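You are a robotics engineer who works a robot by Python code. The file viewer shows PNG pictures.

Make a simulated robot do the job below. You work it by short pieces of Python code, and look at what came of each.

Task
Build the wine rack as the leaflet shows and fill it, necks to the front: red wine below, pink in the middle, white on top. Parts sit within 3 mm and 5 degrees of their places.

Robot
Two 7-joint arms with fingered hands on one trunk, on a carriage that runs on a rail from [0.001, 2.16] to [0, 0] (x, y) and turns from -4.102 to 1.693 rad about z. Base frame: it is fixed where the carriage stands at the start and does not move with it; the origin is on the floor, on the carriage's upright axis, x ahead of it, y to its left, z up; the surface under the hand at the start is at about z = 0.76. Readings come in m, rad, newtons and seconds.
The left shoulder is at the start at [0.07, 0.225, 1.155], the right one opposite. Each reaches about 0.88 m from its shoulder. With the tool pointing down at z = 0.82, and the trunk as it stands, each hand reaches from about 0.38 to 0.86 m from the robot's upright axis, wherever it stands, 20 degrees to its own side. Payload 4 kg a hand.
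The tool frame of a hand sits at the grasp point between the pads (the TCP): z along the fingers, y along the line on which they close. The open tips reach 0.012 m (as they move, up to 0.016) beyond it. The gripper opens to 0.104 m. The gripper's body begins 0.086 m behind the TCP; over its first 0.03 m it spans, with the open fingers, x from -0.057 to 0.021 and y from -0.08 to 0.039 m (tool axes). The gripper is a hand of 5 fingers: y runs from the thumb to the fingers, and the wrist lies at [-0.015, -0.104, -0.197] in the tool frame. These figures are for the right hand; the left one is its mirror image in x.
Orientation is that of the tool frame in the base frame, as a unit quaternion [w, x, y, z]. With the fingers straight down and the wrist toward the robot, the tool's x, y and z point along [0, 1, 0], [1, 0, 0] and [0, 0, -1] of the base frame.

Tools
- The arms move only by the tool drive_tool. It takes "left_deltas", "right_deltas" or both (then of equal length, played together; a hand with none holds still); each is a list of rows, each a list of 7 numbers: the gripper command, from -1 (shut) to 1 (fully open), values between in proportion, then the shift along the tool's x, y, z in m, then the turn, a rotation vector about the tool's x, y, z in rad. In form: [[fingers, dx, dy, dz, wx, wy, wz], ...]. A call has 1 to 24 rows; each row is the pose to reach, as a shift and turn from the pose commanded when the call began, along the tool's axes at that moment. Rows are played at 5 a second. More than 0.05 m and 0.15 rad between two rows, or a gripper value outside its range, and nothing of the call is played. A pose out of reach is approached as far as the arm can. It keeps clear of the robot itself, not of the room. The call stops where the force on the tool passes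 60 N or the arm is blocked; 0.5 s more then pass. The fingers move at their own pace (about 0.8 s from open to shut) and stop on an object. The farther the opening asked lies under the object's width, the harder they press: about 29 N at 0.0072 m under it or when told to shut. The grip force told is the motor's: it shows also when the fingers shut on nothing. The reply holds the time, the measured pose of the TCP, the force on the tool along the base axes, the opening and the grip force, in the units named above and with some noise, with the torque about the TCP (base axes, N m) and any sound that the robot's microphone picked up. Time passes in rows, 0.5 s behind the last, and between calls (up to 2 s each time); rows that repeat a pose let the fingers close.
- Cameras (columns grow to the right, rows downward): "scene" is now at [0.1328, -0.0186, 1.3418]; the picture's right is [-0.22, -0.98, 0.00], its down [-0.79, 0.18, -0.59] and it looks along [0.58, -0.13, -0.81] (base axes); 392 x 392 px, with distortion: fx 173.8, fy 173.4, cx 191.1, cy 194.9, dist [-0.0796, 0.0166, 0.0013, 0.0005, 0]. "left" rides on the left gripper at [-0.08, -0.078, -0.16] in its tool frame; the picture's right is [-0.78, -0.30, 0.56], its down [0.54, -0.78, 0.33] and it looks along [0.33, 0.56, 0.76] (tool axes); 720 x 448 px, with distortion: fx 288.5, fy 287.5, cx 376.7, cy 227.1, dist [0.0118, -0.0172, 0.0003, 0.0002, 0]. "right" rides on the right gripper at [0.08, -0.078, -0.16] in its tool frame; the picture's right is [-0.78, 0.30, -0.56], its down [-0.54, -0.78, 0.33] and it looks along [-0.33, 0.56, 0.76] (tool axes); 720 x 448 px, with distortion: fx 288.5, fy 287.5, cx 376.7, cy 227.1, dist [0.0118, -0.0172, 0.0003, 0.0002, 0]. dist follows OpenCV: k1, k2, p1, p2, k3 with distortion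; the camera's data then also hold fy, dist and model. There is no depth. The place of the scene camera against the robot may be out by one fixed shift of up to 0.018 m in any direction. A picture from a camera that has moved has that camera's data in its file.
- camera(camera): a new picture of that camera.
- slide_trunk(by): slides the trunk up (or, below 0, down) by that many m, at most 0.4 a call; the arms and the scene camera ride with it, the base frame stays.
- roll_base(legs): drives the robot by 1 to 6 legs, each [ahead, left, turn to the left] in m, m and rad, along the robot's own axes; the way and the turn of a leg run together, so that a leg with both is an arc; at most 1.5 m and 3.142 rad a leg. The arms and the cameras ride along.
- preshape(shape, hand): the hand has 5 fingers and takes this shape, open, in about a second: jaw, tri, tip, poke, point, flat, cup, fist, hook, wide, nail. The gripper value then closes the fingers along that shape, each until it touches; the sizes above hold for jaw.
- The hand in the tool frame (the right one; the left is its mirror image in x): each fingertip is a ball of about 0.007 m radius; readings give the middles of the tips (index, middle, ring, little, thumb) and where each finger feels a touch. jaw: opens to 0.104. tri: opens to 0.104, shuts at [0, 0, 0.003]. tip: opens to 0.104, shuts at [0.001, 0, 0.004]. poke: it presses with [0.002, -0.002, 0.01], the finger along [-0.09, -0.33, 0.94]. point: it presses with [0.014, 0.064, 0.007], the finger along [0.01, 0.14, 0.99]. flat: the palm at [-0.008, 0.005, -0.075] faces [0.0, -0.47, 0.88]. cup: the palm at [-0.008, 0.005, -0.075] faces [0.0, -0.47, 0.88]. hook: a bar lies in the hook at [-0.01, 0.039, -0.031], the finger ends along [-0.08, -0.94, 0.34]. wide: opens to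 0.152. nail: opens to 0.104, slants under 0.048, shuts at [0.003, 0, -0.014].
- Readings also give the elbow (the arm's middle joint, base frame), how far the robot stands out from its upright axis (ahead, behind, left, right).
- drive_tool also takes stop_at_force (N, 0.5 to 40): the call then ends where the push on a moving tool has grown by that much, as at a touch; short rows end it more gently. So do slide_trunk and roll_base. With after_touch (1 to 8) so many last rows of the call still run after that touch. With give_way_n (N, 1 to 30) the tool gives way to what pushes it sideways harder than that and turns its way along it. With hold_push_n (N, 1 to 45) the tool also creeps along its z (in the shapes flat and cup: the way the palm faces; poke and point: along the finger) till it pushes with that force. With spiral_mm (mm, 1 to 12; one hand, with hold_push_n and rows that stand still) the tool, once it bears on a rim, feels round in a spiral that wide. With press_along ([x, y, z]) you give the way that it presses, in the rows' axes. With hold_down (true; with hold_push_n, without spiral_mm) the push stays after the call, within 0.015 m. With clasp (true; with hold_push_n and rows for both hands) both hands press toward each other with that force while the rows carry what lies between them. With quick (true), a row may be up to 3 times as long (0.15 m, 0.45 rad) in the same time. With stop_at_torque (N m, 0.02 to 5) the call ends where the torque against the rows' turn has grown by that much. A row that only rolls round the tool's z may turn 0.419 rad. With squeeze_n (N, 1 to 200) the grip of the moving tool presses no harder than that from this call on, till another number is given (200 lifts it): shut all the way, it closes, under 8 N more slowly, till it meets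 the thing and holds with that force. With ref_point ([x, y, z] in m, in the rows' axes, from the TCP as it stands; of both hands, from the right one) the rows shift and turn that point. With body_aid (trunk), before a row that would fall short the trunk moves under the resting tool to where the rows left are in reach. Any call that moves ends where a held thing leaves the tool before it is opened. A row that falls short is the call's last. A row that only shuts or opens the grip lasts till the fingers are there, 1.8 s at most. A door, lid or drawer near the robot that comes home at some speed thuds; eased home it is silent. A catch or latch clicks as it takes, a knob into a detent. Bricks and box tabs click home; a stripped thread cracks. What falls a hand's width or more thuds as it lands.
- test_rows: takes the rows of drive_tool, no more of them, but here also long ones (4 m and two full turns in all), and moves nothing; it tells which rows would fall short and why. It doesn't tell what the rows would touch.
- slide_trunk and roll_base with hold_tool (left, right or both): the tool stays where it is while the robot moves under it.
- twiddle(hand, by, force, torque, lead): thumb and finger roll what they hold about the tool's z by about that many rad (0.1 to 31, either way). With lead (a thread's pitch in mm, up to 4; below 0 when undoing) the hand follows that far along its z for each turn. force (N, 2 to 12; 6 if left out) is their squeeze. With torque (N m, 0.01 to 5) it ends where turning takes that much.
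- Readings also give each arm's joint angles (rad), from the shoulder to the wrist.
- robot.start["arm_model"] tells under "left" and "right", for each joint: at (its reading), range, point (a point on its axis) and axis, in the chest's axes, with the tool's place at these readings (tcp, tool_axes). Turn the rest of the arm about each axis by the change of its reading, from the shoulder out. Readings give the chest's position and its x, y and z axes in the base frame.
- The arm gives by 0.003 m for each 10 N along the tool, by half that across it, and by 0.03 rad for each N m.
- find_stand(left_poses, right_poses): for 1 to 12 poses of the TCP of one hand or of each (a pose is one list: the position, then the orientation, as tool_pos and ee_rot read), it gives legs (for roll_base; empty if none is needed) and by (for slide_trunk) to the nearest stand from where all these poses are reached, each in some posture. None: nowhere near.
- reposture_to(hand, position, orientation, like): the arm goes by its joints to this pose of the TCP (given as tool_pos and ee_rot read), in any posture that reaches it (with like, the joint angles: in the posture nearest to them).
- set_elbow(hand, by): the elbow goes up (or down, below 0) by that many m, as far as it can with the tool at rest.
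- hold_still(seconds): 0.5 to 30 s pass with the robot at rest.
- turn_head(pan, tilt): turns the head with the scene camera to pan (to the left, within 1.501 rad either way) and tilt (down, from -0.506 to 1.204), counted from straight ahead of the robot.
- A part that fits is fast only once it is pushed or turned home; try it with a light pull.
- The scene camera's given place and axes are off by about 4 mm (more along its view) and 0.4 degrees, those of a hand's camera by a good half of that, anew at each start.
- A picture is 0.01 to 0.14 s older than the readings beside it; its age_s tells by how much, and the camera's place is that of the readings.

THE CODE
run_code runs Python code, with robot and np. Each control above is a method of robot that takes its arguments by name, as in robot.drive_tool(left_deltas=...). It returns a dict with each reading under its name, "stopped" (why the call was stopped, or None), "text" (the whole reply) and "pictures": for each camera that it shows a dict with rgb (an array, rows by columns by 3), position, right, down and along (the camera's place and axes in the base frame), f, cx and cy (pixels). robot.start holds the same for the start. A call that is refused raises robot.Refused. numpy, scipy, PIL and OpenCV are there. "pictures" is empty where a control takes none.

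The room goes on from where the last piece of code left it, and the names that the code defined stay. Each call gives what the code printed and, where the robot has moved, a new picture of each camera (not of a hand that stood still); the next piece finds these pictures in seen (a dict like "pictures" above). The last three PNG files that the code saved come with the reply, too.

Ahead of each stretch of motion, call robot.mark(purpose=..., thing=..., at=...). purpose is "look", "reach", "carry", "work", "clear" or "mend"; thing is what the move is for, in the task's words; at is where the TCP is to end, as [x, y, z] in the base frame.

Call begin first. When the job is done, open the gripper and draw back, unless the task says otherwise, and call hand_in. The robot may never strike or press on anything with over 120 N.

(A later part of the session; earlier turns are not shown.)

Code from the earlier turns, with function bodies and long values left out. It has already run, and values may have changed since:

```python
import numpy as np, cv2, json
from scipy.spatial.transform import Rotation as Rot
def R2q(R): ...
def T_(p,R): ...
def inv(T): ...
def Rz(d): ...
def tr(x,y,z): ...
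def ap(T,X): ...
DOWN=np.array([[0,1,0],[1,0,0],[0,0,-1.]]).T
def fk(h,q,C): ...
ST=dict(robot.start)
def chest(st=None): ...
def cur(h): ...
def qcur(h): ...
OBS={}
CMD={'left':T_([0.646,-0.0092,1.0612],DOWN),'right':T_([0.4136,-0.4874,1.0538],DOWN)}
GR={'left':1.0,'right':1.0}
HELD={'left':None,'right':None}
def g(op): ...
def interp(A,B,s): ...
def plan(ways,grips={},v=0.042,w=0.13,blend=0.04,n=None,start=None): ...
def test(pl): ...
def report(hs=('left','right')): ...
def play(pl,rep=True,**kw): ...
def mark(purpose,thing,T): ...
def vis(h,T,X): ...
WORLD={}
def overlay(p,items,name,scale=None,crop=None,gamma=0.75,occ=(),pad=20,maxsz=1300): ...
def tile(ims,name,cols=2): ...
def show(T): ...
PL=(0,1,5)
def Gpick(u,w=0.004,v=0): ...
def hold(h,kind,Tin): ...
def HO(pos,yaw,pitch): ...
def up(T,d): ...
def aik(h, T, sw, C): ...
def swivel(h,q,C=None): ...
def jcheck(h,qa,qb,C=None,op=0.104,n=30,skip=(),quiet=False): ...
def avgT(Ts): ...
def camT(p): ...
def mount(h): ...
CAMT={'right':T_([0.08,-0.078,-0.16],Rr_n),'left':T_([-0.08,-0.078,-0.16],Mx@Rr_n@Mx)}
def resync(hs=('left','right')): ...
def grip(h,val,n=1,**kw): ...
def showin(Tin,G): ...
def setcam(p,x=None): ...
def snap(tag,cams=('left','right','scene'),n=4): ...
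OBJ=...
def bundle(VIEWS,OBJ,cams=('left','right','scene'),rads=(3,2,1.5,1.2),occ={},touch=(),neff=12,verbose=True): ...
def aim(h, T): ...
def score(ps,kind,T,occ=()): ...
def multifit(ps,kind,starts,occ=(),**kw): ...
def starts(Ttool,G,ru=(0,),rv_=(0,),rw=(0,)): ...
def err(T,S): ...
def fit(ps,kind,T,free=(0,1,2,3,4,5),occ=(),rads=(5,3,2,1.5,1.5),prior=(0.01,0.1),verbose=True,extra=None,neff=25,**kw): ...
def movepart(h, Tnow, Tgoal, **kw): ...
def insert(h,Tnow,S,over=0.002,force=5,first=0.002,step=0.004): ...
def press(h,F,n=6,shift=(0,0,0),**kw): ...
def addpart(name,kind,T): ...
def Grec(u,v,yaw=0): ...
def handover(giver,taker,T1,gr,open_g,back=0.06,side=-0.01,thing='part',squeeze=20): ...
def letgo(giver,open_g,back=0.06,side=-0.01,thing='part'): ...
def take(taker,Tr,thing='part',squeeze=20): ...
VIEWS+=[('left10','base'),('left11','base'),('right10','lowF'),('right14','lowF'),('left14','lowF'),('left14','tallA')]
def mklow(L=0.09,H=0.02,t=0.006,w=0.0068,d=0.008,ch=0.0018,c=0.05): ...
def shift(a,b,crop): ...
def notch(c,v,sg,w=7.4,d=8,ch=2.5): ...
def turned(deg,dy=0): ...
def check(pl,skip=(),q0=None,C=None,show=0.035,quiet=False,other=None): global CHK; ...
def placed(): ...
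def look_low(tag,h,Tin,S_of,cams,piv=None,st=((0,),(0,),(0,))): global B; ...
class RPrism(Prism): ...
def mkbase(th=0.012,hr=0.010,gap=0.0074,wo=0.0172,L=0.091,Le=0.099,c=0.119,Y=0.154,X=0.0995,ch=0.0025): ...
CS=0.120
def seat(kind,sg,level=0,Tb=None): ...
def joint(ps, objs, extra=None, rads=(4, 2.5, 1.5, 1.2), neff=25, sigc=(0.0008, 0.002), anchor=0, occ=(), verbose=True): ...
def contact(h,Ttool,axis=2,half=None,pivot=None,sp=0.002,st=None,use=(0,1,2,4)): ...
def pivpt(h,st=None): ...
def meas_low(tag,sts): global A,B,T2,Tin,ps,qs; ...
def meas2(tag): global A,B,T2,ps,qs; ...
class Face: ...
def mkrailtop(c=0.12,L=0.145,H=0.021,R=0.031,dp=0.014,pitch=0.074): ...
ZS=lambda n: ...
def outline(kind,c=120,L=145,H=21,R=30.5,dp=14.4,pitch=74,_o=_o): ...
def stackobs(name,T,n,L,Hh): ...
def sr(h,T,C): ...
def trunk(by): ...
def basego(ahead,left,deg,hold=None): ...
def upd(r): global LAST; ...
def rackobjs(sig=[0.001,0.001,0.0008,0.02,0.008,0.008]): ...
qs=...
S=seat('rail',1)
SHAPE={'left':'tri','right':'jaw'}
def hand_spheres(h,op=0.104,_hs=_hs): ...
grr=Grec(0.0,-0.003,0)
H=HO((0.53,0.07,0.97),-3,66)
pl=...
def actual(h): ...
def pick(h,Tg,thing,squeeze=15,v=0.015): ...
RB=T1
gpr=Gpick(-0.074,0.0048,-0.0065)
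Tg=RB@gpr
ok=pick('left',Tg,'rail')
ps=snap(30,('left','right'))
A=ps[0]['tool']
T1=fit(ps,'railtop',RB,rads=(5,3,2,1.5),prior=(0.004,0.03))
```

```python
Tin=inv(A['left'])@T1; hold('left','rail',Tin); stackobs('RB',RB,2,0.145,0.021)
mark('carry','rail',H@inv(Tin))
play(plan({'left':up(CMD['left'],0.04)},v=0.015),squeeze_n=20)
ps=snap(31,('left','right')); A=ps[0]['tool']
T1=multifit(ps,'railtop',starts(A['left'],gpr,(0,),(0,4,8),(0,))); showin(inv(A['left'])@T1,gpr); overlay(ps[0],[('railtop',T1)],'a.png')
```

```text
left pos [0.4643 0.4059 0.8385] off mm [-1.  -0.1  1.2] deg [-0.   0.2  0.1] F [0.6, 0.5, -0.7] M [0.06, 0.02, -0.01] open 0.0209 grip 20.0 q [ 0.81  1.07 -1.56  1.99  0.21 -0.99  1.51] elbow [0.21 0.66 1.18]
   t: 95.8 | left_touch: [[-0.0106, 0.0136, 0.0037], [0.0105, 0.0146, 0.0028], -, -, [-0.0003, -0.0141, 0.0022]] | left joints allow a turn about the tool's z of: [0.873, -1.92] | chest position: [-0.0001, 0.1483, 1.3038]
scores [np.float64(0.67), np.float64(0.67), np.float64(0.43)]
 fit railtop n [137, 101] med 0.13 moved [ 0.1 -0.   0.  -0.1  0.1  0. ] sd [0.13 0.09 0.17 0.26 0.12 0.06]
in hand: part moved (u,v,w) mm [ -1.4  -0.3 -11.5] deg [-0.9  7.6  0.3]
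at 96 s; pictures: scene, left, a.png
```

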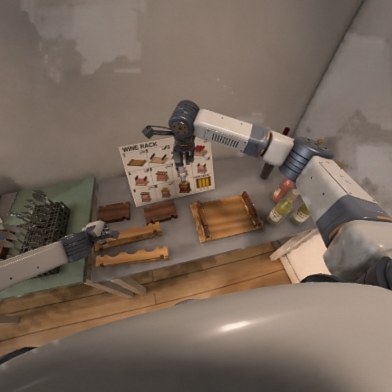

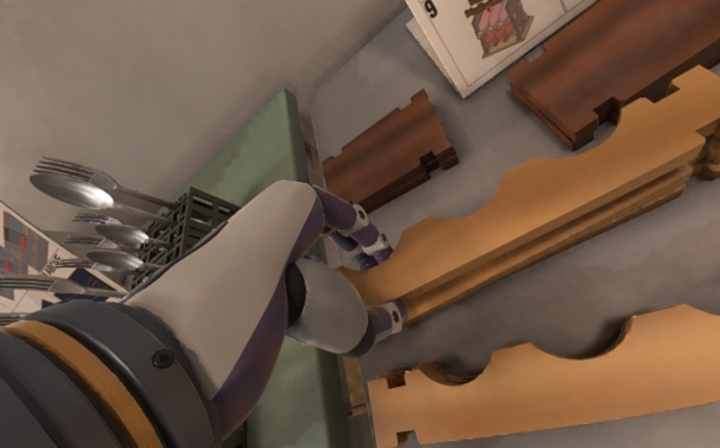

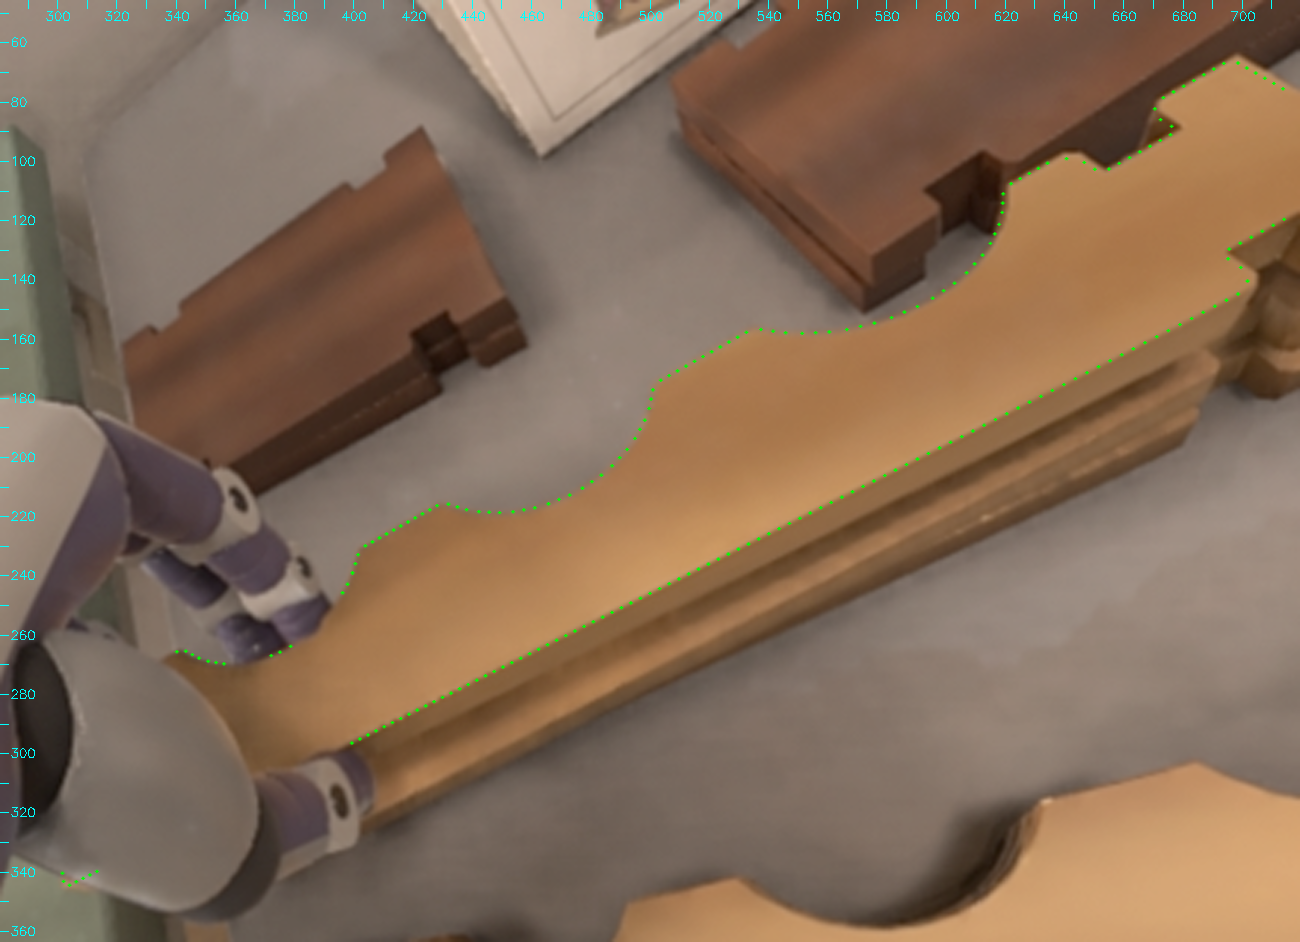

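```python
Tin=inv(A['left'])@T1; hold('left','rail',Tin)
Hl=H@inv(Tin)
pl=plan({'left':[interp(up(CMD['left'],0.07),Hl,0.25),Hl],'right':CMD['right']},{'right':g(0.04)},blend=0.08); check(pl,show=0.04)
if test(pl) and CHK['self_'][0]>0.015:
    play(pl)
    ps=snap(32); A=ps[0]['tool']
    T1=multifit(ps[:2],'rail',[A['left']@Tin]+starts(A['left'],gpr,(0,),(4,8,12),(-4,0))); showin(inv(A['left'])@T1,gpr)
    tile([overlay(q,[('rail',T1)],None,maxsz=750) for q in ps[:2]],'a.png')
```

```text
rows 12 self (0.045, 'held', 'finger1.0', 11)
  left margin 0.33 err 0.0000 0.000 q [ 0.56  0.44 -1.53  1.72 -1.31 -1.3   1.94] sw 59 elbow [0.24 0.5  1.04]
  right margin 0.40 err 0.0000 0.000 q [ 1.36  0.46 -1.4   1.56  1.17 -1.54  1.11] sw 79 elbow [ 0.37 -0.22  1.24]
  near: [('l', 'RB', 0.02, 'held', 0), ('l', 'TA', 0.027, 'held', 0)]
  test: every row is in reach
left pos [0.5249 0.1441 0.9682] off mm [-0.7 -0.4  1.1] deg [ 0.2  0.3 -0.1] F [-0.2, -0.8, -0.5] M [0.04, -0.01, 0.0] open 0.0208 grip 20.0 q [ 0.66  0.44 -1.66  1.73 -1.23 -1.4   1.96] elbow [0.27 0.5  1.05]
right pos [0.5598 0.0699 1.0364] off mm [0.6 1.4 0.6] deg [ 0.2 -0.   0.1] F [-0.8, 0.5, 0.8] M [0.01, -0.01, 0.01] open 0.0394 grip 0.2 q [ 1.26  0.44 -1.28  1.57  1.09 -1.61  1.08] elbow [ 0.37 -0.21  1.21]
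   t: 98.7 | left_touch: [[-0.0097, 0.0142, 0.0033], [0.0111, 0.0154, 0.0031], -, -, [0.0, -0.0143, 0.003]] | left joints allow a turn about the tool's z of: [3.84, -2.094] | right joints allow a turn about the tool's z of: [1.745, -2.269] | chest position: [-0.0001, 0.1484, 1.3035]
scores [np.float64(0.53), np.float64(0.53), np.float64(0.53), np.float64(0.52), np.float64(0.52), np.float64(0.39)]
 fit rail n [190, 214] med 0.30 moved [-0.1  0.  -0.  -0.1 -0.   0.1] sd [0.13 0.06 0.07 0.22 0.04 0.05]
in hand: part moved (u,v,w) mm [-2.8 -2.5 -6.9] deg [-2.   6.9 -0.3]
at 99 s; pictures: scene, right, left, a.png
```

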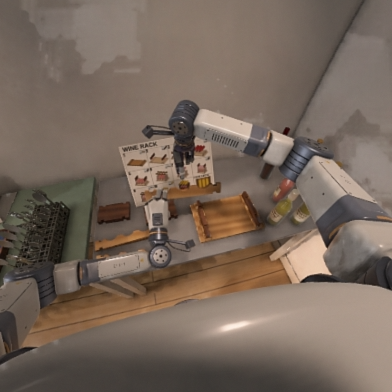

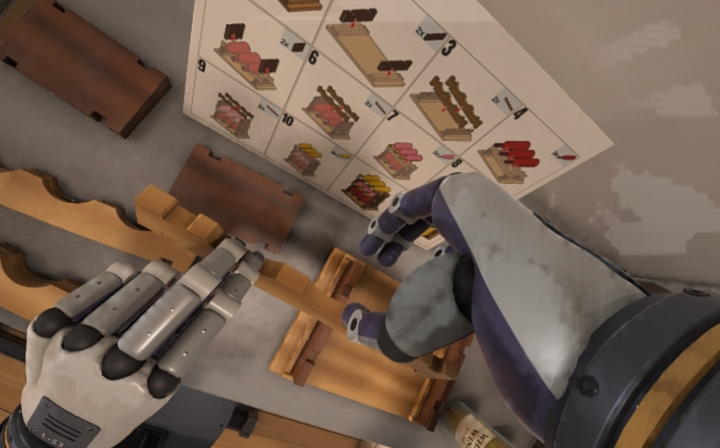

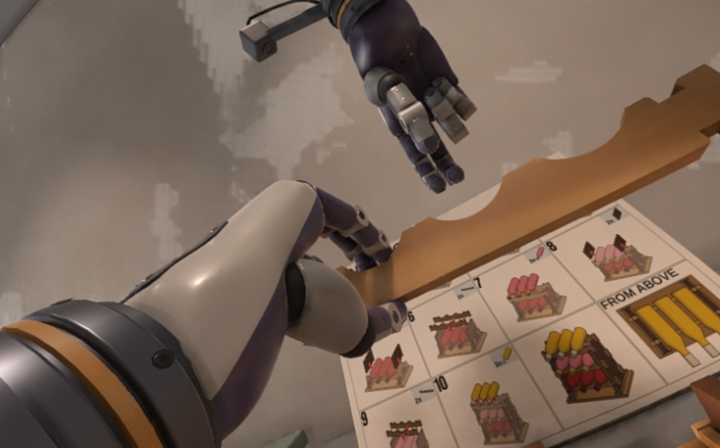

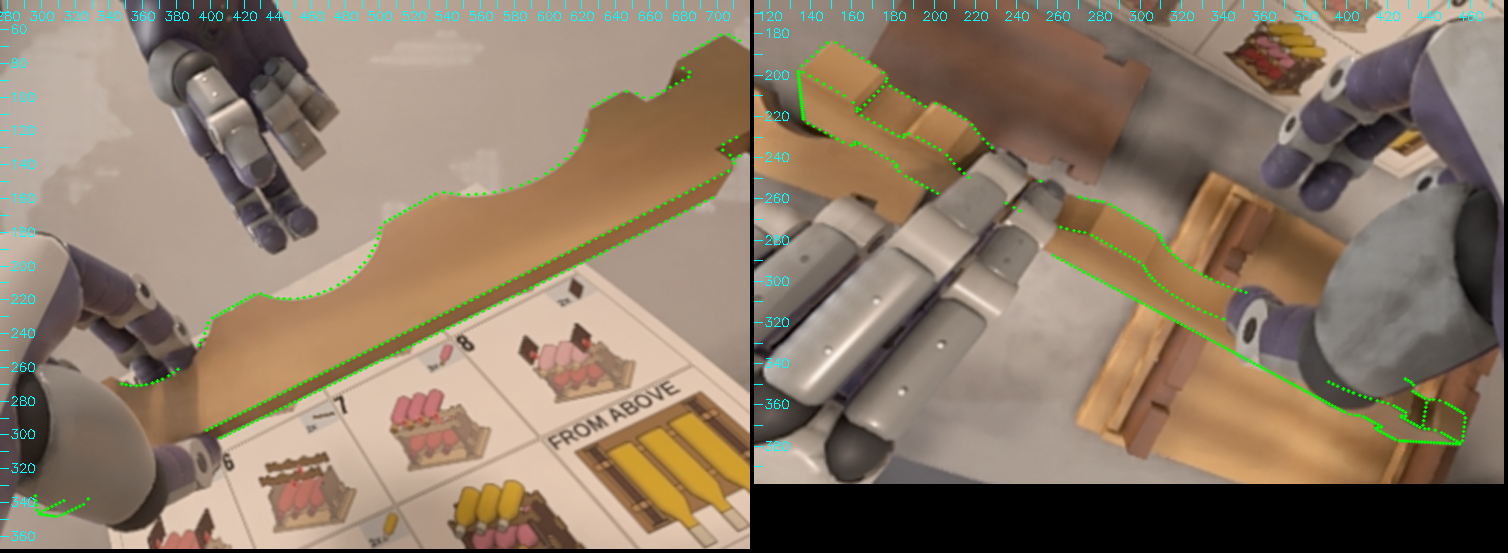

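```python
OBJ['held32']=['rail',T1,range(6)]; VIEWS+=[('left32','held32'),('right32','held32')]
grr=Grec(0.0,0.0,0)
if take('right',T1@grr,'rail',squeeze=14):
    letgo('left',0.05,side=0.012,thing='rail')
    ps=snap(33); A=ps[0]['tool']
    T2=multifit(ps[:2],'rail',[T1]+starts(A['right'],grr,(-4,4),(-3,3),(0,)),extra=contact('right',A['right'])); Tin=inv(A['right'])@T2; showin(Tin,grr); print(ST['right_fingertips'],ST['right_touch'])
    tile([overlay(q,[('rail',T2)],None,maxsz=750) for q in ps[:2]],'a.png')
```

```text
rows 6 self (0.009, 'held', 'finger1.0', 4)
  right margin 0.41 err 0.0000 0.000 q [ 1.19  0.48 -1.39  1.64  1.05 -1.51  1.18] sw 76 elbow [ 0.35 -0.22  1.19]
  near: []
  test: every row is in reach
taker off [-0.9 -1.4  0.1]
right pos [0.5234 0.0707 0.9715] off mm [-1.1 -0.8  1.5] deg [-0.4 -0.2  0.1] F [-0.3, -0.4, -0.3] M [-0.05, -0.01, 0.02] open 0.0086 grip 13.6 q [ 1.15  0.48 -1.34  1.65  1.02 -1.55  1.17] elbow [ 0.35 -0.22  1.18]
   t: 102.5 | left_mean force: [-0.41, 0.14, -0.88] | left_touch: [[-0.0099, 0.0142, 0.0051], [0.0109, 0.0149, 0.0033], -, -, [0.0005, -0.0141, 0.0029]] | right_mean force: [0.58, -0.04, -0.19] | right_touch: [[0.0085, 0.0043, 0.0041], [-0.0088, 0.0045, 0.004], -, -, [0.0006, -0.0093, 0.0032]] | right joints allow a turn about the tool's z of: [1.92, -2.443] | chest position: [-0.0001, 0.1483, 1.304]
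left pos [0.4716 0.1679 0.9907] off mm [-1.4  1.6 -0.1] deg [-0.1  0.2  0. ] F [0.1, 0.3, 0.2] M [0.0, 0.03, 0.01] open 0.0503 grip 0.1 q [ 0.62  0.55 -1.7   1.93 -1.27 -1.47  1.87] elbow [0.25 0.53 1.06]
   t: 105.0 | right_touch: [[0.0089, 0.0051, 0.0036], [-0.0076, 0.0049, 0.0034], -, -, [0.0005, -0.0092, 0.0031]] | left joints allow a turn about the tool's z of: [3.491, -2.443] | chest position: [-0.0001, 0.1482, 1.3037]
scores [np.float64(0.68), np.float64(0.68), np.float64(0.68), np.float64(0.29), np.float64(0.29)]
 fit rail n [230, 200] med 0.24 moved [-0.  0.  0.  0. -0.  0.] sd [0.09 0.06 0.06 0.19 0.04 0.04]
in hand: part moved (u,v,w) mm [-0.4 -0.3  1.5] deg [-1.1 -2.1 -2.8]
[[0.0091, 0.0095, 0.0036], [-0.008, 0.0084, 0.0036], [-0.0248, -0.0054, -0.0653], [-0.0364, -0.0061, -0.0707], [0.0001, -0.0146, 0.0029]] [[0.0089, 0.0051, 0.0036], [-0.0076, 0.0049, 0.0034], None, None, [0.0005, -0.0092, 0.0031]]
at 105 s; pictures: scene, right, left, a.png
```

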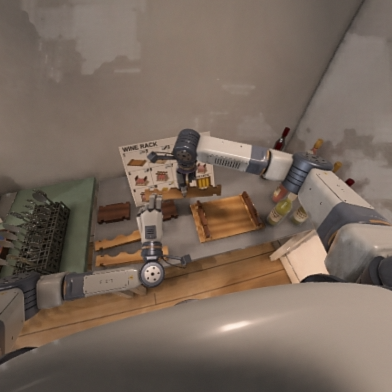

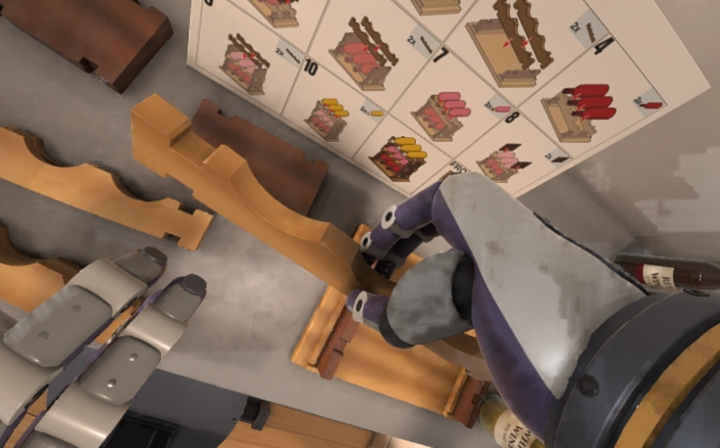

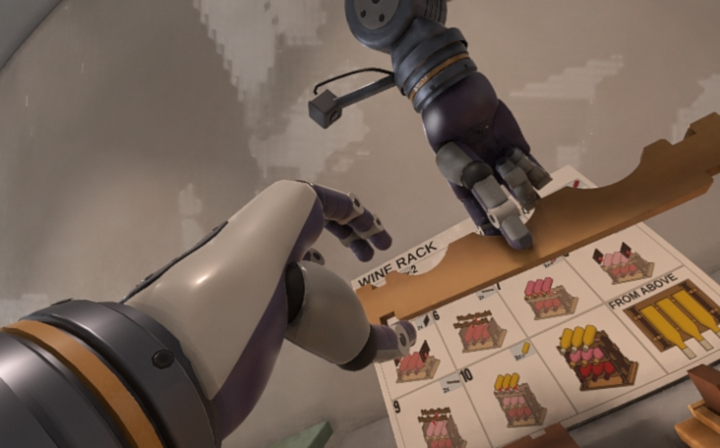

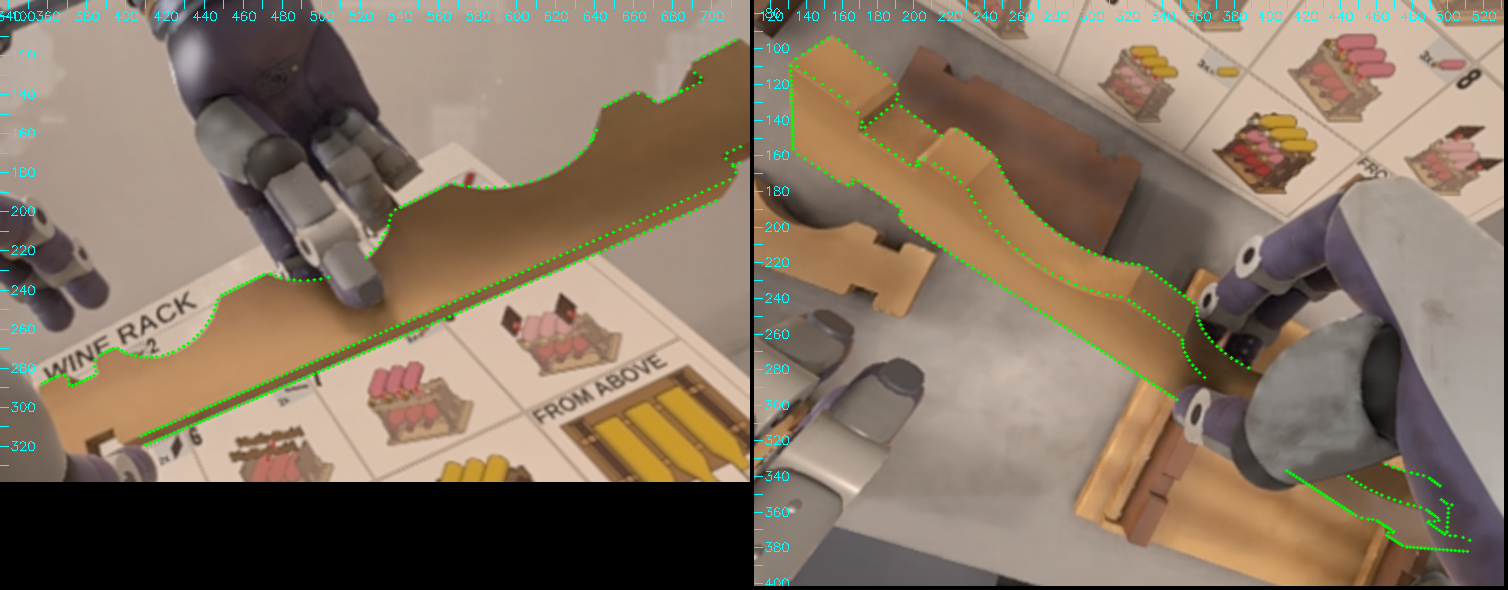

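```python
OBJ['held33']=['rail',T2,range(6)]; VIEWS+=[('left33','held33'),('right33','held33')]
hold('right','rail',Tin); piv=ap(inv(Tin),pivpt('right'))
S=seat('rail',1); Tp=S@inv(Tin)
VIEWL=T_([0.45,0.22,0.90],Rz(-38)@DOWN)
X=ap(S,[[u,v,0] for u in(-0.145,-0.07,0,0.07,0.145) for v in(-0.02,0.04)]); d,uv=vis('left',VIEWL,X); print(d.round(),uv.round().tolist())
resync()
pl=plan({'right':[up(Tp,0.11),up(Tp,0.026)],'left':[T_([0.44,0.21,0.97],interp(CMD['left'],VIEWL,0.4)[:3,:3]),VIEWL]},blend=0.08); check(pl,show=0.04)
if test(pl) and CHK['self_'][0]>0.015:
    mark('carry','rail',Tp); play(pl)
```

```text
[113.  76.  59.  15.  11.   0.   0.   0.   0.   0.] [[451.0, 113.0], [430.0, 75.0], [477.0, 58.0], [460.0, 14.0], [499.0, 10.0], [486.0, -40.0], [520.0, -35.0], [509.0, -88.0], [541.0, -79.0], [531.0, -131.0]]
rows 12 self (0.046, 'finger1.0', 'held', 0)
  right margin 0.48 err 0.0000 0.000 q [ 0.83  0.96 -1.42  1.76  0.38 -0.86  1.16] sw 90 elbow [ 0.22 -0.35  1.16]
  left margin 0.25 err 0.0000 0.000 q [ 1.09  0.79 -1.7   2.06  0.5  -0.89  0.96] sw 88 elbow [0.3  0.6  1.18]
  near: [('r', 'lowL', 0.008, 'held', 11), ('r', 'lowR', 0.008, 'held', 11), ('r', 'base', 0.038, 'held', 11)]
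  test: every row is in reach
right pos [ 0.5375 -0.1292  0.8448] off mm [ 1.7 -2.3  1.4] deg [-0.2  0.3  0.1] F [0.0, -0.4, 0.9] M [0.0, 0.0, -0.01] open 0.0078 grip 14.1 q [ 0.83  0.96 -1.42  1.75  0.39 -0.86  1.14] elbow [ 0.22 -0.34  1.16]
left pos [0.4513 0.2186 0.8997] off mm [ 1.3 -1.4 -0.3] deg [ 0.1 -0.6  0.3] F [-0.2, -0.2, -0.1] M [0.0, 0.0, 0.01] open 0.0503 grip 0.1 q [ 1.22  0.76 -1.86  2.06  0.46 -0.85  1.09] elbow [0.32 0.59 1.21]
   t: 107.7 | right_touch: [[0.0084, 0.0057, 0.0044], [-0.0074, 0.0042, 0.0047], -, -, [0.001, -0.0089, 0.0028]] | left joints allow a turn about the tool's z of: [0.524, -2.094] | right joints allow a turn about the tool's z of: [2.443, -0.524] | chest position: [0.0, 0.1481, 1.3036]
at 108 s; pictures: scene, right, left
```

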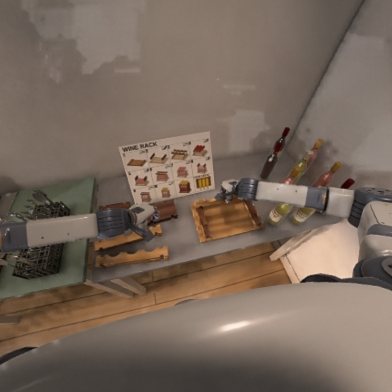

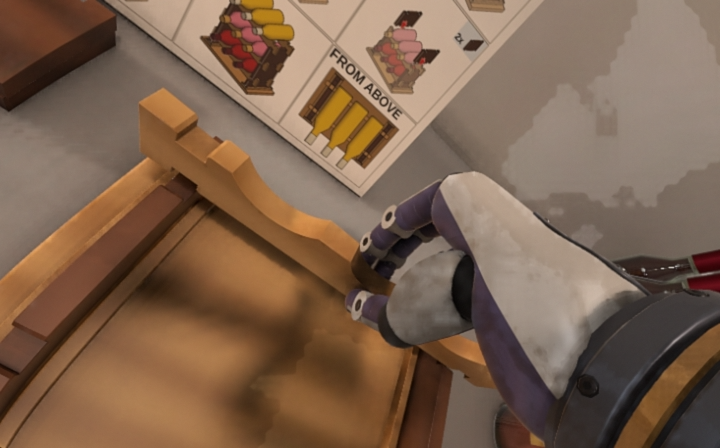

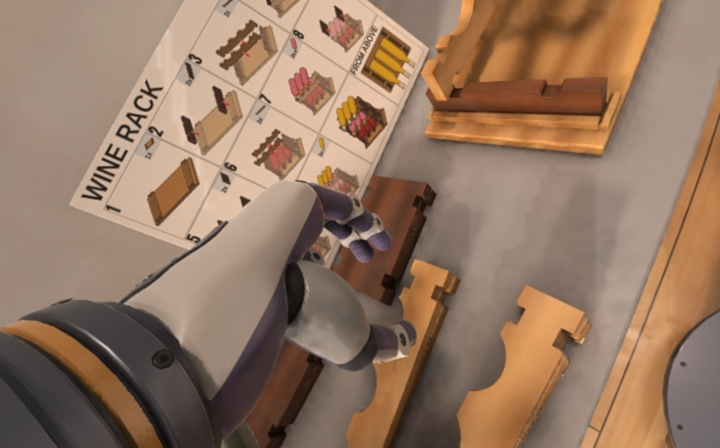

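```python
def seat_on(kind,sg,sup):
    # sup: poses of the two supporting boards (rail: left, right side; tall: back, front rail) and their kind
    k,Ta,Tb_=sup; Hs={'low':0.02,'tall':0.045,'rail':0.021}
    if kind=='rail':
        ns=[min([ap(T,[u,Hs[k]-0.008,0]) for u in(-0.05,0.05)],key=lambda X:-sg*X[0]) for T in(Ta,Tb_)]; u=ns[1]-ns[0]
    else:
        ns=[min([ap(T,[u,Hs[k]-0.008,0]) for u in(-CS,CS)],key=lambda X:-sg*X[1]) for T in(Ta,Tb_)]; u=ns[0]-ns[1]
    u[2]=0; u/=np.linalg.norm(u); v=np.array([0,0,1.]); c=(ns[0]+ns[1])/2+v*(Hs[kind]-0.008)
    return T_(c,np.array([u,v,np.cross(u,v)]).T)
def setworld(res):
    for k in WORLD:
        if k in res:
            if k=='base': WORLD[k]=('base',res[k])
            else: addpart(k,WORLD[k][0],res[k])
def look_place(tag,h,kind,Tin,sg,sup,cams=None,sig=[0.003]*3+[0.035]*3,rads=(4,2.5,1.5,1.2),piv=None,near=None,crops=None,pre=True):
    global ps,qs
    o='left' if h=='right' else 'right'; ps=snap(tag,cams or (h,o,'scene')); A=ps[0]['tool']; ex=contact(h,A[h],pivot=piv); T=A[h]@Tin
    objs=rackobjs(); 
    if near: objs={k:v for k,v in objs.items() if k in near or k=='base'}
    occ=[WORLD[k] for k in WORLD if k not in objs]
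    if pre:
        cands=[fit(ps[:1],kind,T,extra=ex,occ=list(WORLD.values()),rads=r,prior=sig,verbose=False) for r in((2,1.5),(5,3,2,1.5),(9,5,3,2,1.5))]
        sc=[score(ps[:1],kind,c,list(WORLD.values())) for c in cands]; T=cands[int(np.argmax(np.array(sc)-[0,0.01,0.02]))]; print('pre',np.round(sc,2))
    objs['part']=dict(kind=kind,T=T,sig=sig)
    res,qs=joint(ps,objs,extra={'part':ex},rads=rads,occ=occ); setworld(res)
    S=seat_on(kind,sg,(WORLD[sup[0]][0],res[sup[0]],res[sup[1]])); T=res['part']; print('base',show(res['base'])); err(T,S)
    ends=[(ap(T,[u,-{'rail':0.021,'tall':0.045}[kind],0])-ap(S,[u,-{'rail':0.021,'tall':0.045}[kind],0]))*1e3 for u in((-CS,CS) if kind=='rail' else (-0.05,0.05))]; print(' ends',np.round(ends,1).tolist())
    D=inv(Tin)@inv(A[h])@T; print(' moved in hand',(D[:3,3]*1e3).round(1),np.degrees(Rot.from_matrix(D[:3,:3]).as_rotvec()).round(1))
    ims=[]
    for i,q in enumerate(qs[:2]):
        try: ims.append(overlay(q,[(kind,T)]+[WORLD[k] for k in sup],None,maxsz=[950,600][i],occ=[WORLD[k] for k in WORLD if k not in sup],crop=crops[i] if crops else None))
        except Exception as e: pass
    tile(ims,'a.png'); return T,inv(A[h])@T,S
T2,Tin,S=look_place(34,'right','rail',Tin,1,('lowL','lowR'),piv=piv)
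```

```text
pre [0.27 0.64 0.64]
r/base 152 0.30 | r/lowL 83 0.13 | r/lowR 38 0.21 | r/part 198 0.19 | l/base 383 0.48 | l/lowL 151 0.25 | l/part 130 0.32 | s/base 674 0.42 | s/lowL 127 0.46 | s/lowR 119 0.24 | s/part 140 0.28
 cams [[0.0, 0.0, 0.0], [0.4, 0.4, -0.6], [0.8, 0.4, 0.3]]
base [ 0.4862 -0.1261  0.76  ] yaw 90.07
part - seat: mm [-1.1 -1.7 24.5] deg [-0.25  0.05 -2.09]
 ends [[3.2, -1.8, 23.9], [-5.5, -1.7, 25.0]]
 moved in hand [-0.5 -0.3  0.8] [ 0.2 -2.2  0.2]
at 108 s; pictures: a.png
```

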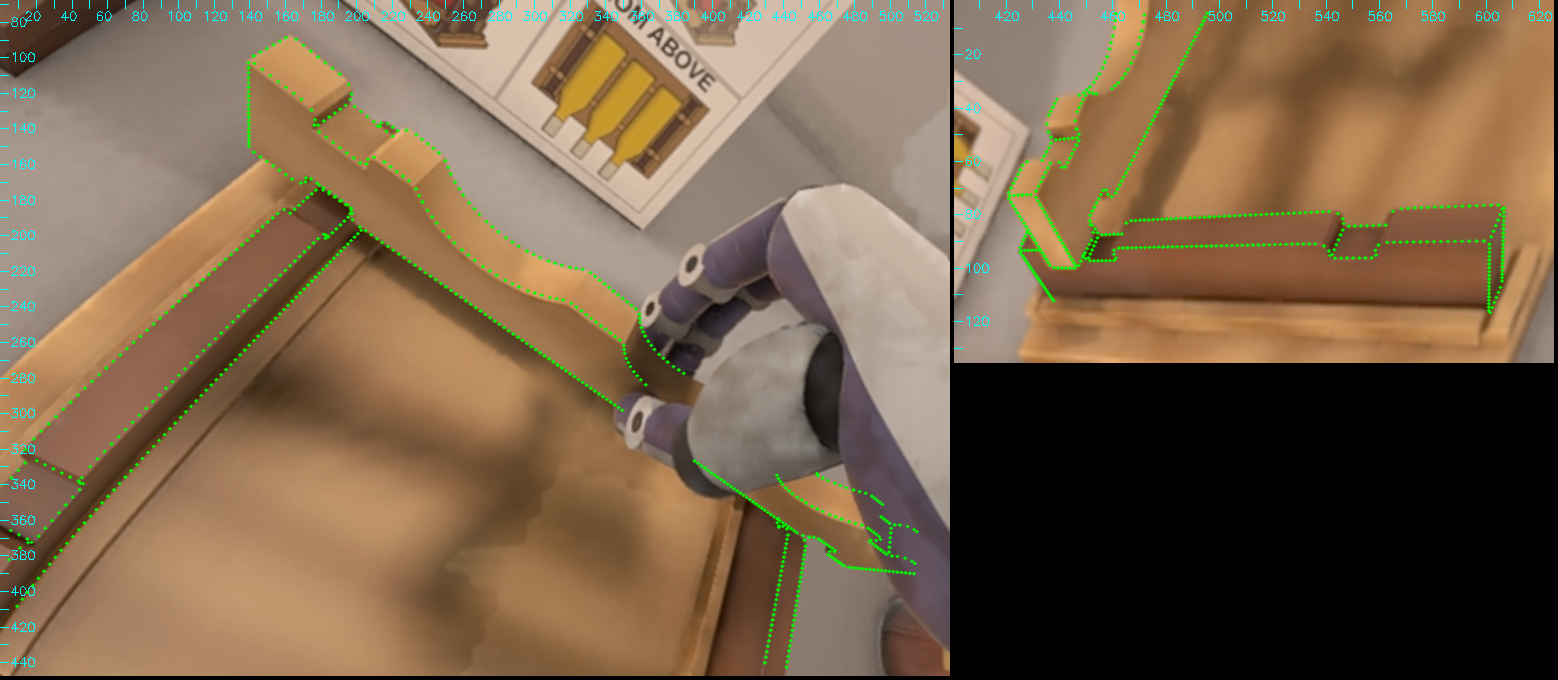

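```python
def align(h,T,S,dz,v=0.006,w=0.025):
    A=ps[0]['tool'][h]; CMD[h]=A; Tt=up(S,dz)@inv(T)@A
    # first square it up, then sink
    T1=up(S,max(dz,(T[2,3]-S[2,3]+dz)/2))@inv(T)@A
    pl=plan({h:[T1,Tt]},v=v,w=w,blend=0.004); return play(pl)
align('right',T2,S,0.012)
T2,Tin,S=look_place(35,'right','rail',Tin,1,('lowL','lowR'),piv=piv)
```

```text
right pos [ 0.5379 -0.1243  0.832 ] off mm [-0.4  3.2  1. ] deg [ 0.3 -0.1 -0.1] F [0.5, -1.4, -0.6] M [0.02, 0.05, 0.03] open 0.0071 grip 13.8 q [ 0.81  0.95 -1.42  1.72  0.38 -0.8   1.12] elbow [ 0.22 -0.34  1.16]
   t: 109.1 | right_touch: [[0.009, 0.0051, 0.0042], [-0.0068, 0.0033, 0.004], -, -, [0.0013, -0.009, 0.0027]] | right joints allow a turn about the tool's z of: [2.618, -0.524] | chest position: [-0.0001, 0.1482, 1.3036]
pre [0.61 0.61 0.61]
r/base 107 0.33 | r/lowL 112 0.12 | r/lowR 39 0.20 | r/part 200 0.21 | l/base 382 0.48 | l/lowL 145 0.33 | l/part 141 0.29 | s/base 655 0.44 | s/lowL 119 0.38 | s/lowR 112 0.21 | s/part 133 0.29
 cams [[0.0, 0.0, 0.0], [-0.5, 1.4, -1.4], [0.4, 0.4, 0.6]]
base [ 0.4865 -0.1255  0.76  ] yaw 90.10
part - seat: mm [-0.9  1.4 12.4] deg [ 0.49  0.13 -0.77]
 ends [[0.6, 1.5, 13.4], [-2.6, 1.5, 11.4]]
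 moved in hand [0.4 0.7 0. ] [-0.3 -0.2 -0.2]
at 109 s; pictures: scene, right, a.png
```

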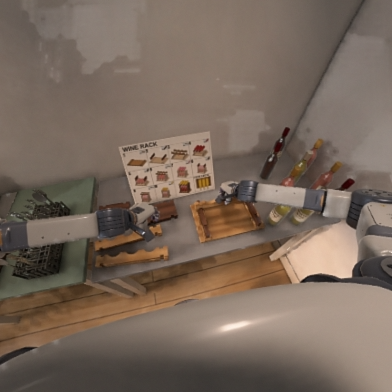

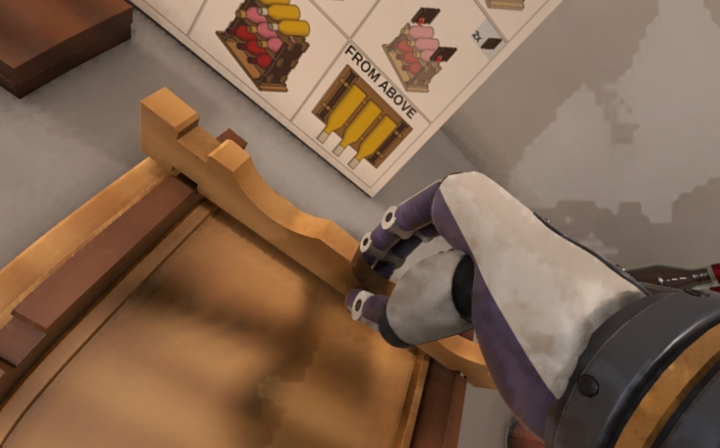

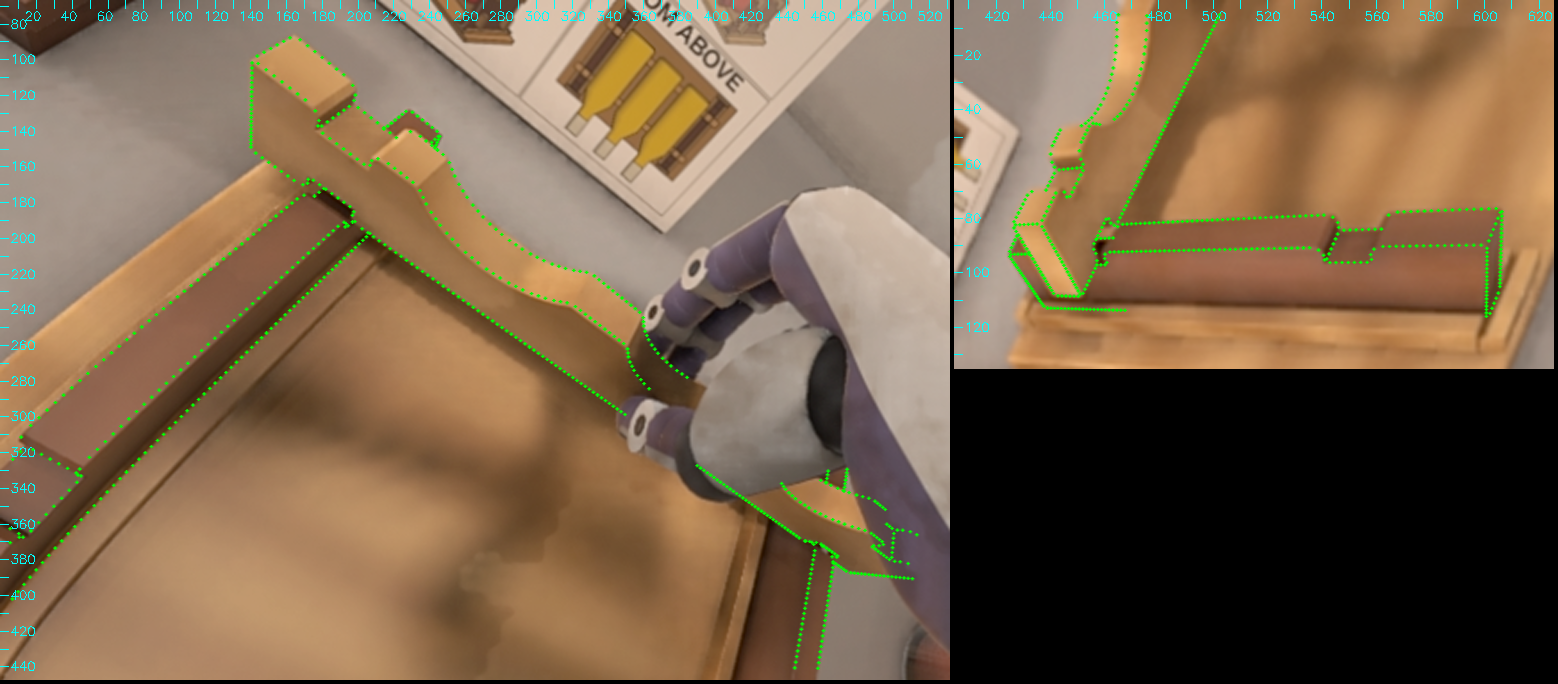

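```python
import inspect
mark('carry','rail',S@inv(T2)@actual('right'))
T3=insert('right',T2,S,over=0.003,force=8,first=0.001,step=0.002)
print(err(T3,S))
```

```text
stopped: stopped in row 9 (right hand): the force on the tool changed by as much as was asked; the commanded pose now lies on the row's line, as far along as the tool got | went down mm 11.7 of 12.4
right pos [ 0.5381 -0.1256  0.8201] off mm [-0.4 -0.1  0.4] deg [ 0. -0.  0.] F [-1.6, 2.4, 1.8] M [0.02, 0.05, 0.0] open 0.0077 grip 13.9 q [ 0.8   0.93 -1.42  1.68  0.37 -0.78  1.11] elbow [ 0.22 -0.34  1.15]
   t: 111.7 | right_touch: [[0.0091, 0.0048, 0.004], [-0.0085, 0.003, 0.003], -, -, [0.0001, -0.0094, 0.0041]] | right joints allow a turn about the tool's z of: [2.618, -0.524] | chest position: [-0.0008, 0.1487, 1.3035] | stopped in row 9 (right hand): the force on the tool changed by as much as was asked; the commanded pose now lies on the row's line, as far along as the tool got
part - seat: mm [-0.2  0.3  0.7] deg [-0.16  0.33  0.06]
None
at 112 s; pictures: scene, right
```

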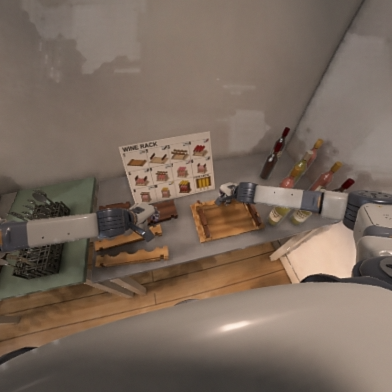

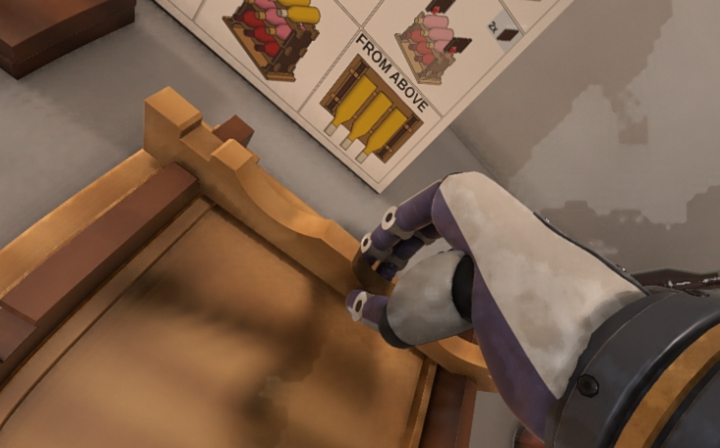

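```python
mark('work','rail',actual('right'))
press('right',6)
T4,Tin,S=look_place(36,'right','rail',Tin,+1,('lowL','lowR'),piv=piv)
```

```text
stopped: None | moved mm [-1.1 -0.7 -1. ]
right pos [ 0.5381 -0.1255  0.8197] off mm [0.8 0.7 1. ] deg [ 0.1 -0.  -0. ] F [-0.7, 2.7, 5.6] M [0.02, 0.04, -0.01] open 0.008 grip 13.8 q [ 0.79  0.93 -1.42  1.68  0.36 -0.78  1.11] elbow [ 0.22 -0.34  1.15]
   t: 113.0 | left_mean force: [-0.03, -0.07, -0.02] | right_mean force: [-0.46, 2.36, 4.81] | right_touch: [[0.0086, 0.005, 0.0041], [-0.0086, 0.0029, 0.0026], -, -, [0.0009, -0.0092, 0.0027]] | right joints allow a turn about the tool's z of: [2.793, -0.524] | chest position: [-0.0005, 0.1491, 1.3041]
pre [0.56 0.56 0.56]
r/base 190 0.51 | r/lowL 80 0.61 | r/lowR 34 0.17 | r/part 178 0.21 | l/base 384 0.45 | l/lowL 136 0.37 | l/part 144 0.29 | s/base 651 0.38 | s/lowL 154 0.36 | s/lowR 107 0.18 | s/part 133 0.25
 cams [[0.0, 0.0, 0.0], [-0.1, 0.7, -1.9], [0.8, 1.0, -0.1]]
base [ 0.4844 -0.126   0.76  ] yaw 89.88
part - seat: mm [-0.2 -0.1 -0.2] deg [-0.28  1.02 -0.59]
 ends [[0.6, -0.2, -0.7], [-1.8, -0.2, 0.4]]
 moved in hand [0.8 0.2 0.6] [-0.8 -0.6  0.1]
at 113 s; pictures: scene, a.png
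```

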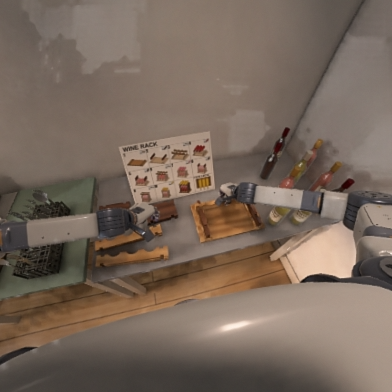

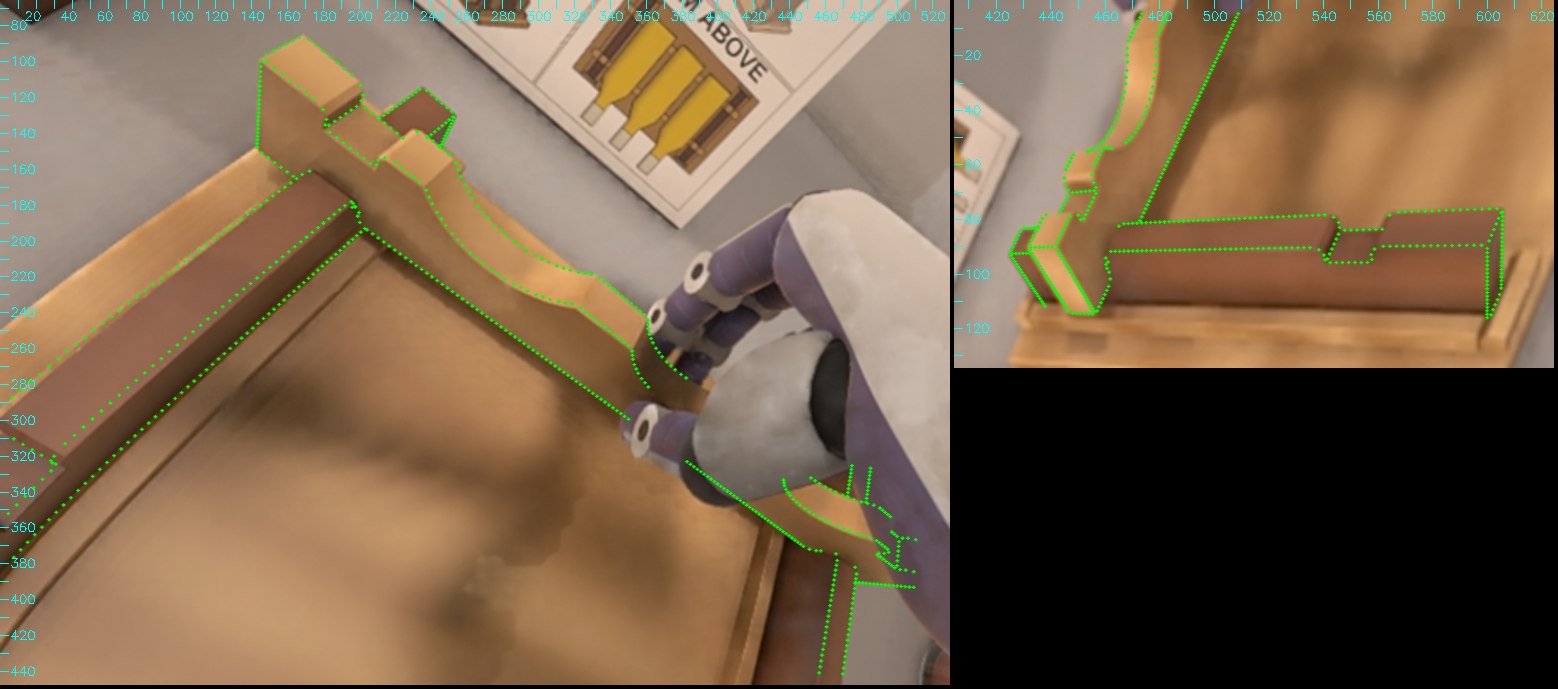

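```python
addpart('railB0','rail',interp(T4,S,0.5))
print(np.round(RB,4)); print(np.round(gpr,4)); print(np.round(grr,4)); print(OBS['RB'])
```

```text
[[ 0.0752  0.9972  0.      0.4773]
 [-0.9972  0.0752  0.      0.3327]
 [ 0.      0.      1.      0.7925]
 [ 0.      0.      0.      1.    ]]
[[-1.      0.      0.     -0.074 ]
 [ 0.      1.      0.     -0.0065]
 [ 0.      0.     -1.      0.0048]
 [ 0.      0.      0.      1.    ]]
[[-1.  0.  0.  0.]
 [ 0.  0. -1.  0.]
 [ 0. -1.  0.  0.]
 [ 0.  0.  0.  1.]]
('box', array([[ 0.0752,  0.9972,  0.    ,  0.4773],
       [-0.9972,  0.0752,  0.    ,  0.3327],
       [ 0.    ,  0.    ,  1.    ,  0.773 ],
       [ 0.    ,  0.    ,  0.    ,  1.    ]]), array([0.148, 0.024, 0.013]))
at 113 s; pictures: none, as the robot has not moved
```

```python
RB2=RB.copy(); RB2[2,3]=ZS(2)
def release_rows(h,op,lift=0.05):
    A=CMD[h]; return [(A,g(op))]*3
def cat(*pls):
    out={}
    for pl in pls:
        for h in pl: out.setdefault(h,[]); out[h]+=pl[h]
    return out
def padto(pl):
    n=max(len(v) for v in pl.values())
    return {h:v+[v[-1]]*(n-len(v)) for h,v in pl.items()}
H=HO((0.53,0.07,0.97),-3,66)
WAITR=H@grr@tr(0,0,-0.075)
resync(); HELD['right']=None
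A=CMD['right']; gr0=GR['right']; GR['right']=g(0.036)
plr=cat({'right':[(A,g(0.036))]*2},plan({'right':[up(A,0.06),WAITR]},grips={'right':[g(0.036),g(0.04)]},v=0.04,blend=0.03))
GR['right']=gr0
PRE=up(RB2@gpr,0.035)
pll=plan({'left':[up(PRE,0.04),PRE]},grips={'left':[g(0.048)]*2},v=0.035,blend=0.04)
print(len(plr['right']),len(pll['left']))
pl=padto({**plr,**pll}); check(pl); test(pl)
print(np.round(CMD['left'],3),np.round(PRE,3),np.round(WAITR,3))
```

```text
12 9
rows 12 self (0.211, 'finger0.3', 'cam', 0)
  right margin 0.40 err 0.0000 0.000 q [ 1.29  0.45 -1.3   1.56  1.11 -1.6   1.08] sw 74 elbow [ 0.37 -0.21  1.22]
  left margin 0.43 err 0.0000 0.000 q [ 0.82  1.03 -1.61  1.93  0.17 -0.96  1.56] sw 97 elbow [0.22 0.65 1.17]
  near: [('r', 'railB0', 0.009, 'thumb.0', 1), ('l', 'RA', 0.021, 'thumb.0', 11), ('l', 'RB', 0.022, 'finger1.0', 11), ('r', 'base', 0.025, 'finger0.0', 1)]
  test: every row is in reach
[[ 0.609  0.793  0.008  0.45 ]
 [ 0.793 -0.609  0.003  0.219]
 [ 0.008  0.005 -1.     0.9  ]
 [ 0.     0.     0.     1.   ]] [[-0.075  0.997  0.     0.465]
 [ 0.997  0.075  0.     0.406]
 [ 0.     0.    -1.     0.819]
 [ 0.     0.     0.     1.   ]] [[ 0.052  0.912 -0.406  0.56 ]
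 [ 0.999 -0.048  0.021  0.068]
 [-0.    -0.407 -0.914  1.039]
 [ 0.     0.     0.     1.   ]]
at 113 s; pictures: scene
```

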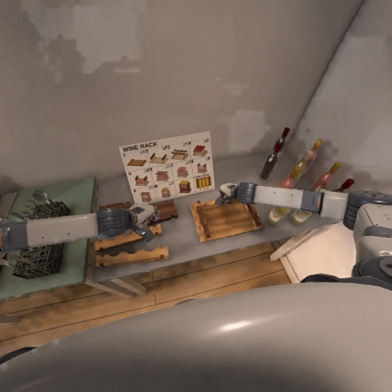

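```python
plr['right']=[plr['right'][0]]+plr['right']
pll=plan({'left':[up(PRE,0.04),PRE]},grips={'left':[g(0.048)]*2},v=0.035,blend=0.04,n=len(plr['right']))
pl={**plr,**pll}
mark('reach','rail',PRE)
play(pl)
ps=snap(37)
Tf=fit(ps[:1]+ps[2:],'railtop',RB2,free=PL,rads=(6,4,2.5,1.5,1.2),prior=(0.006,0.05)); print(show(Tf))
ims=[overlay(ps[0],[('railtop',Tf)],None,maxsz=1000),overlay(ps[2],[WORLD[k] for k in WORLD if k!='base'],None,maxsz=500)]
tile(ims,'a.png')
```

```text
right pos [0.5601 0.0664 1.0363] off mm [-0.4 -2.  -2.2] deg [-0.2 -0.1  0.3] F [0.3, -0.1, -0.4] M [0.02, 0.02, -0.01] open 0.0382 grip 0.0 q [ 1.26  0.44 -1.27  1.56  1.08 -1.62  1.06] elbow [ 0.37 -0.21  1.21]
left pos [0.4665 0.4078 0.8201] off mm [1.2 1.8 0.8] deg [-0.1 -0.1 -0. ] F [0.7, -0.3, 0.3] M [0.01, 0.02, 0.0] open 0.0487 grip 0.1 q [ 0.92  1.03 -1.74  1.93  0.16 -0.94  1.63] elbow [0.23 0.65 1.19]
   t: 117.0 | left joints allow a turn about the tool's z of: [1.047, -2.094] | right joints allow a turn about the tool's z of: [1.745, -2.269] | chest position: [-0.0002, 0.1484, 1.3053]
 fit railtop n [153, 155] med 0.15 moved [-1.  -2.4 -0. ] sd [0.1  0.05 0.04]
[0.4749 0.3334 0.7795] yaw 4.31
at 117 s; pictures: scene, right, left, a.png
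```

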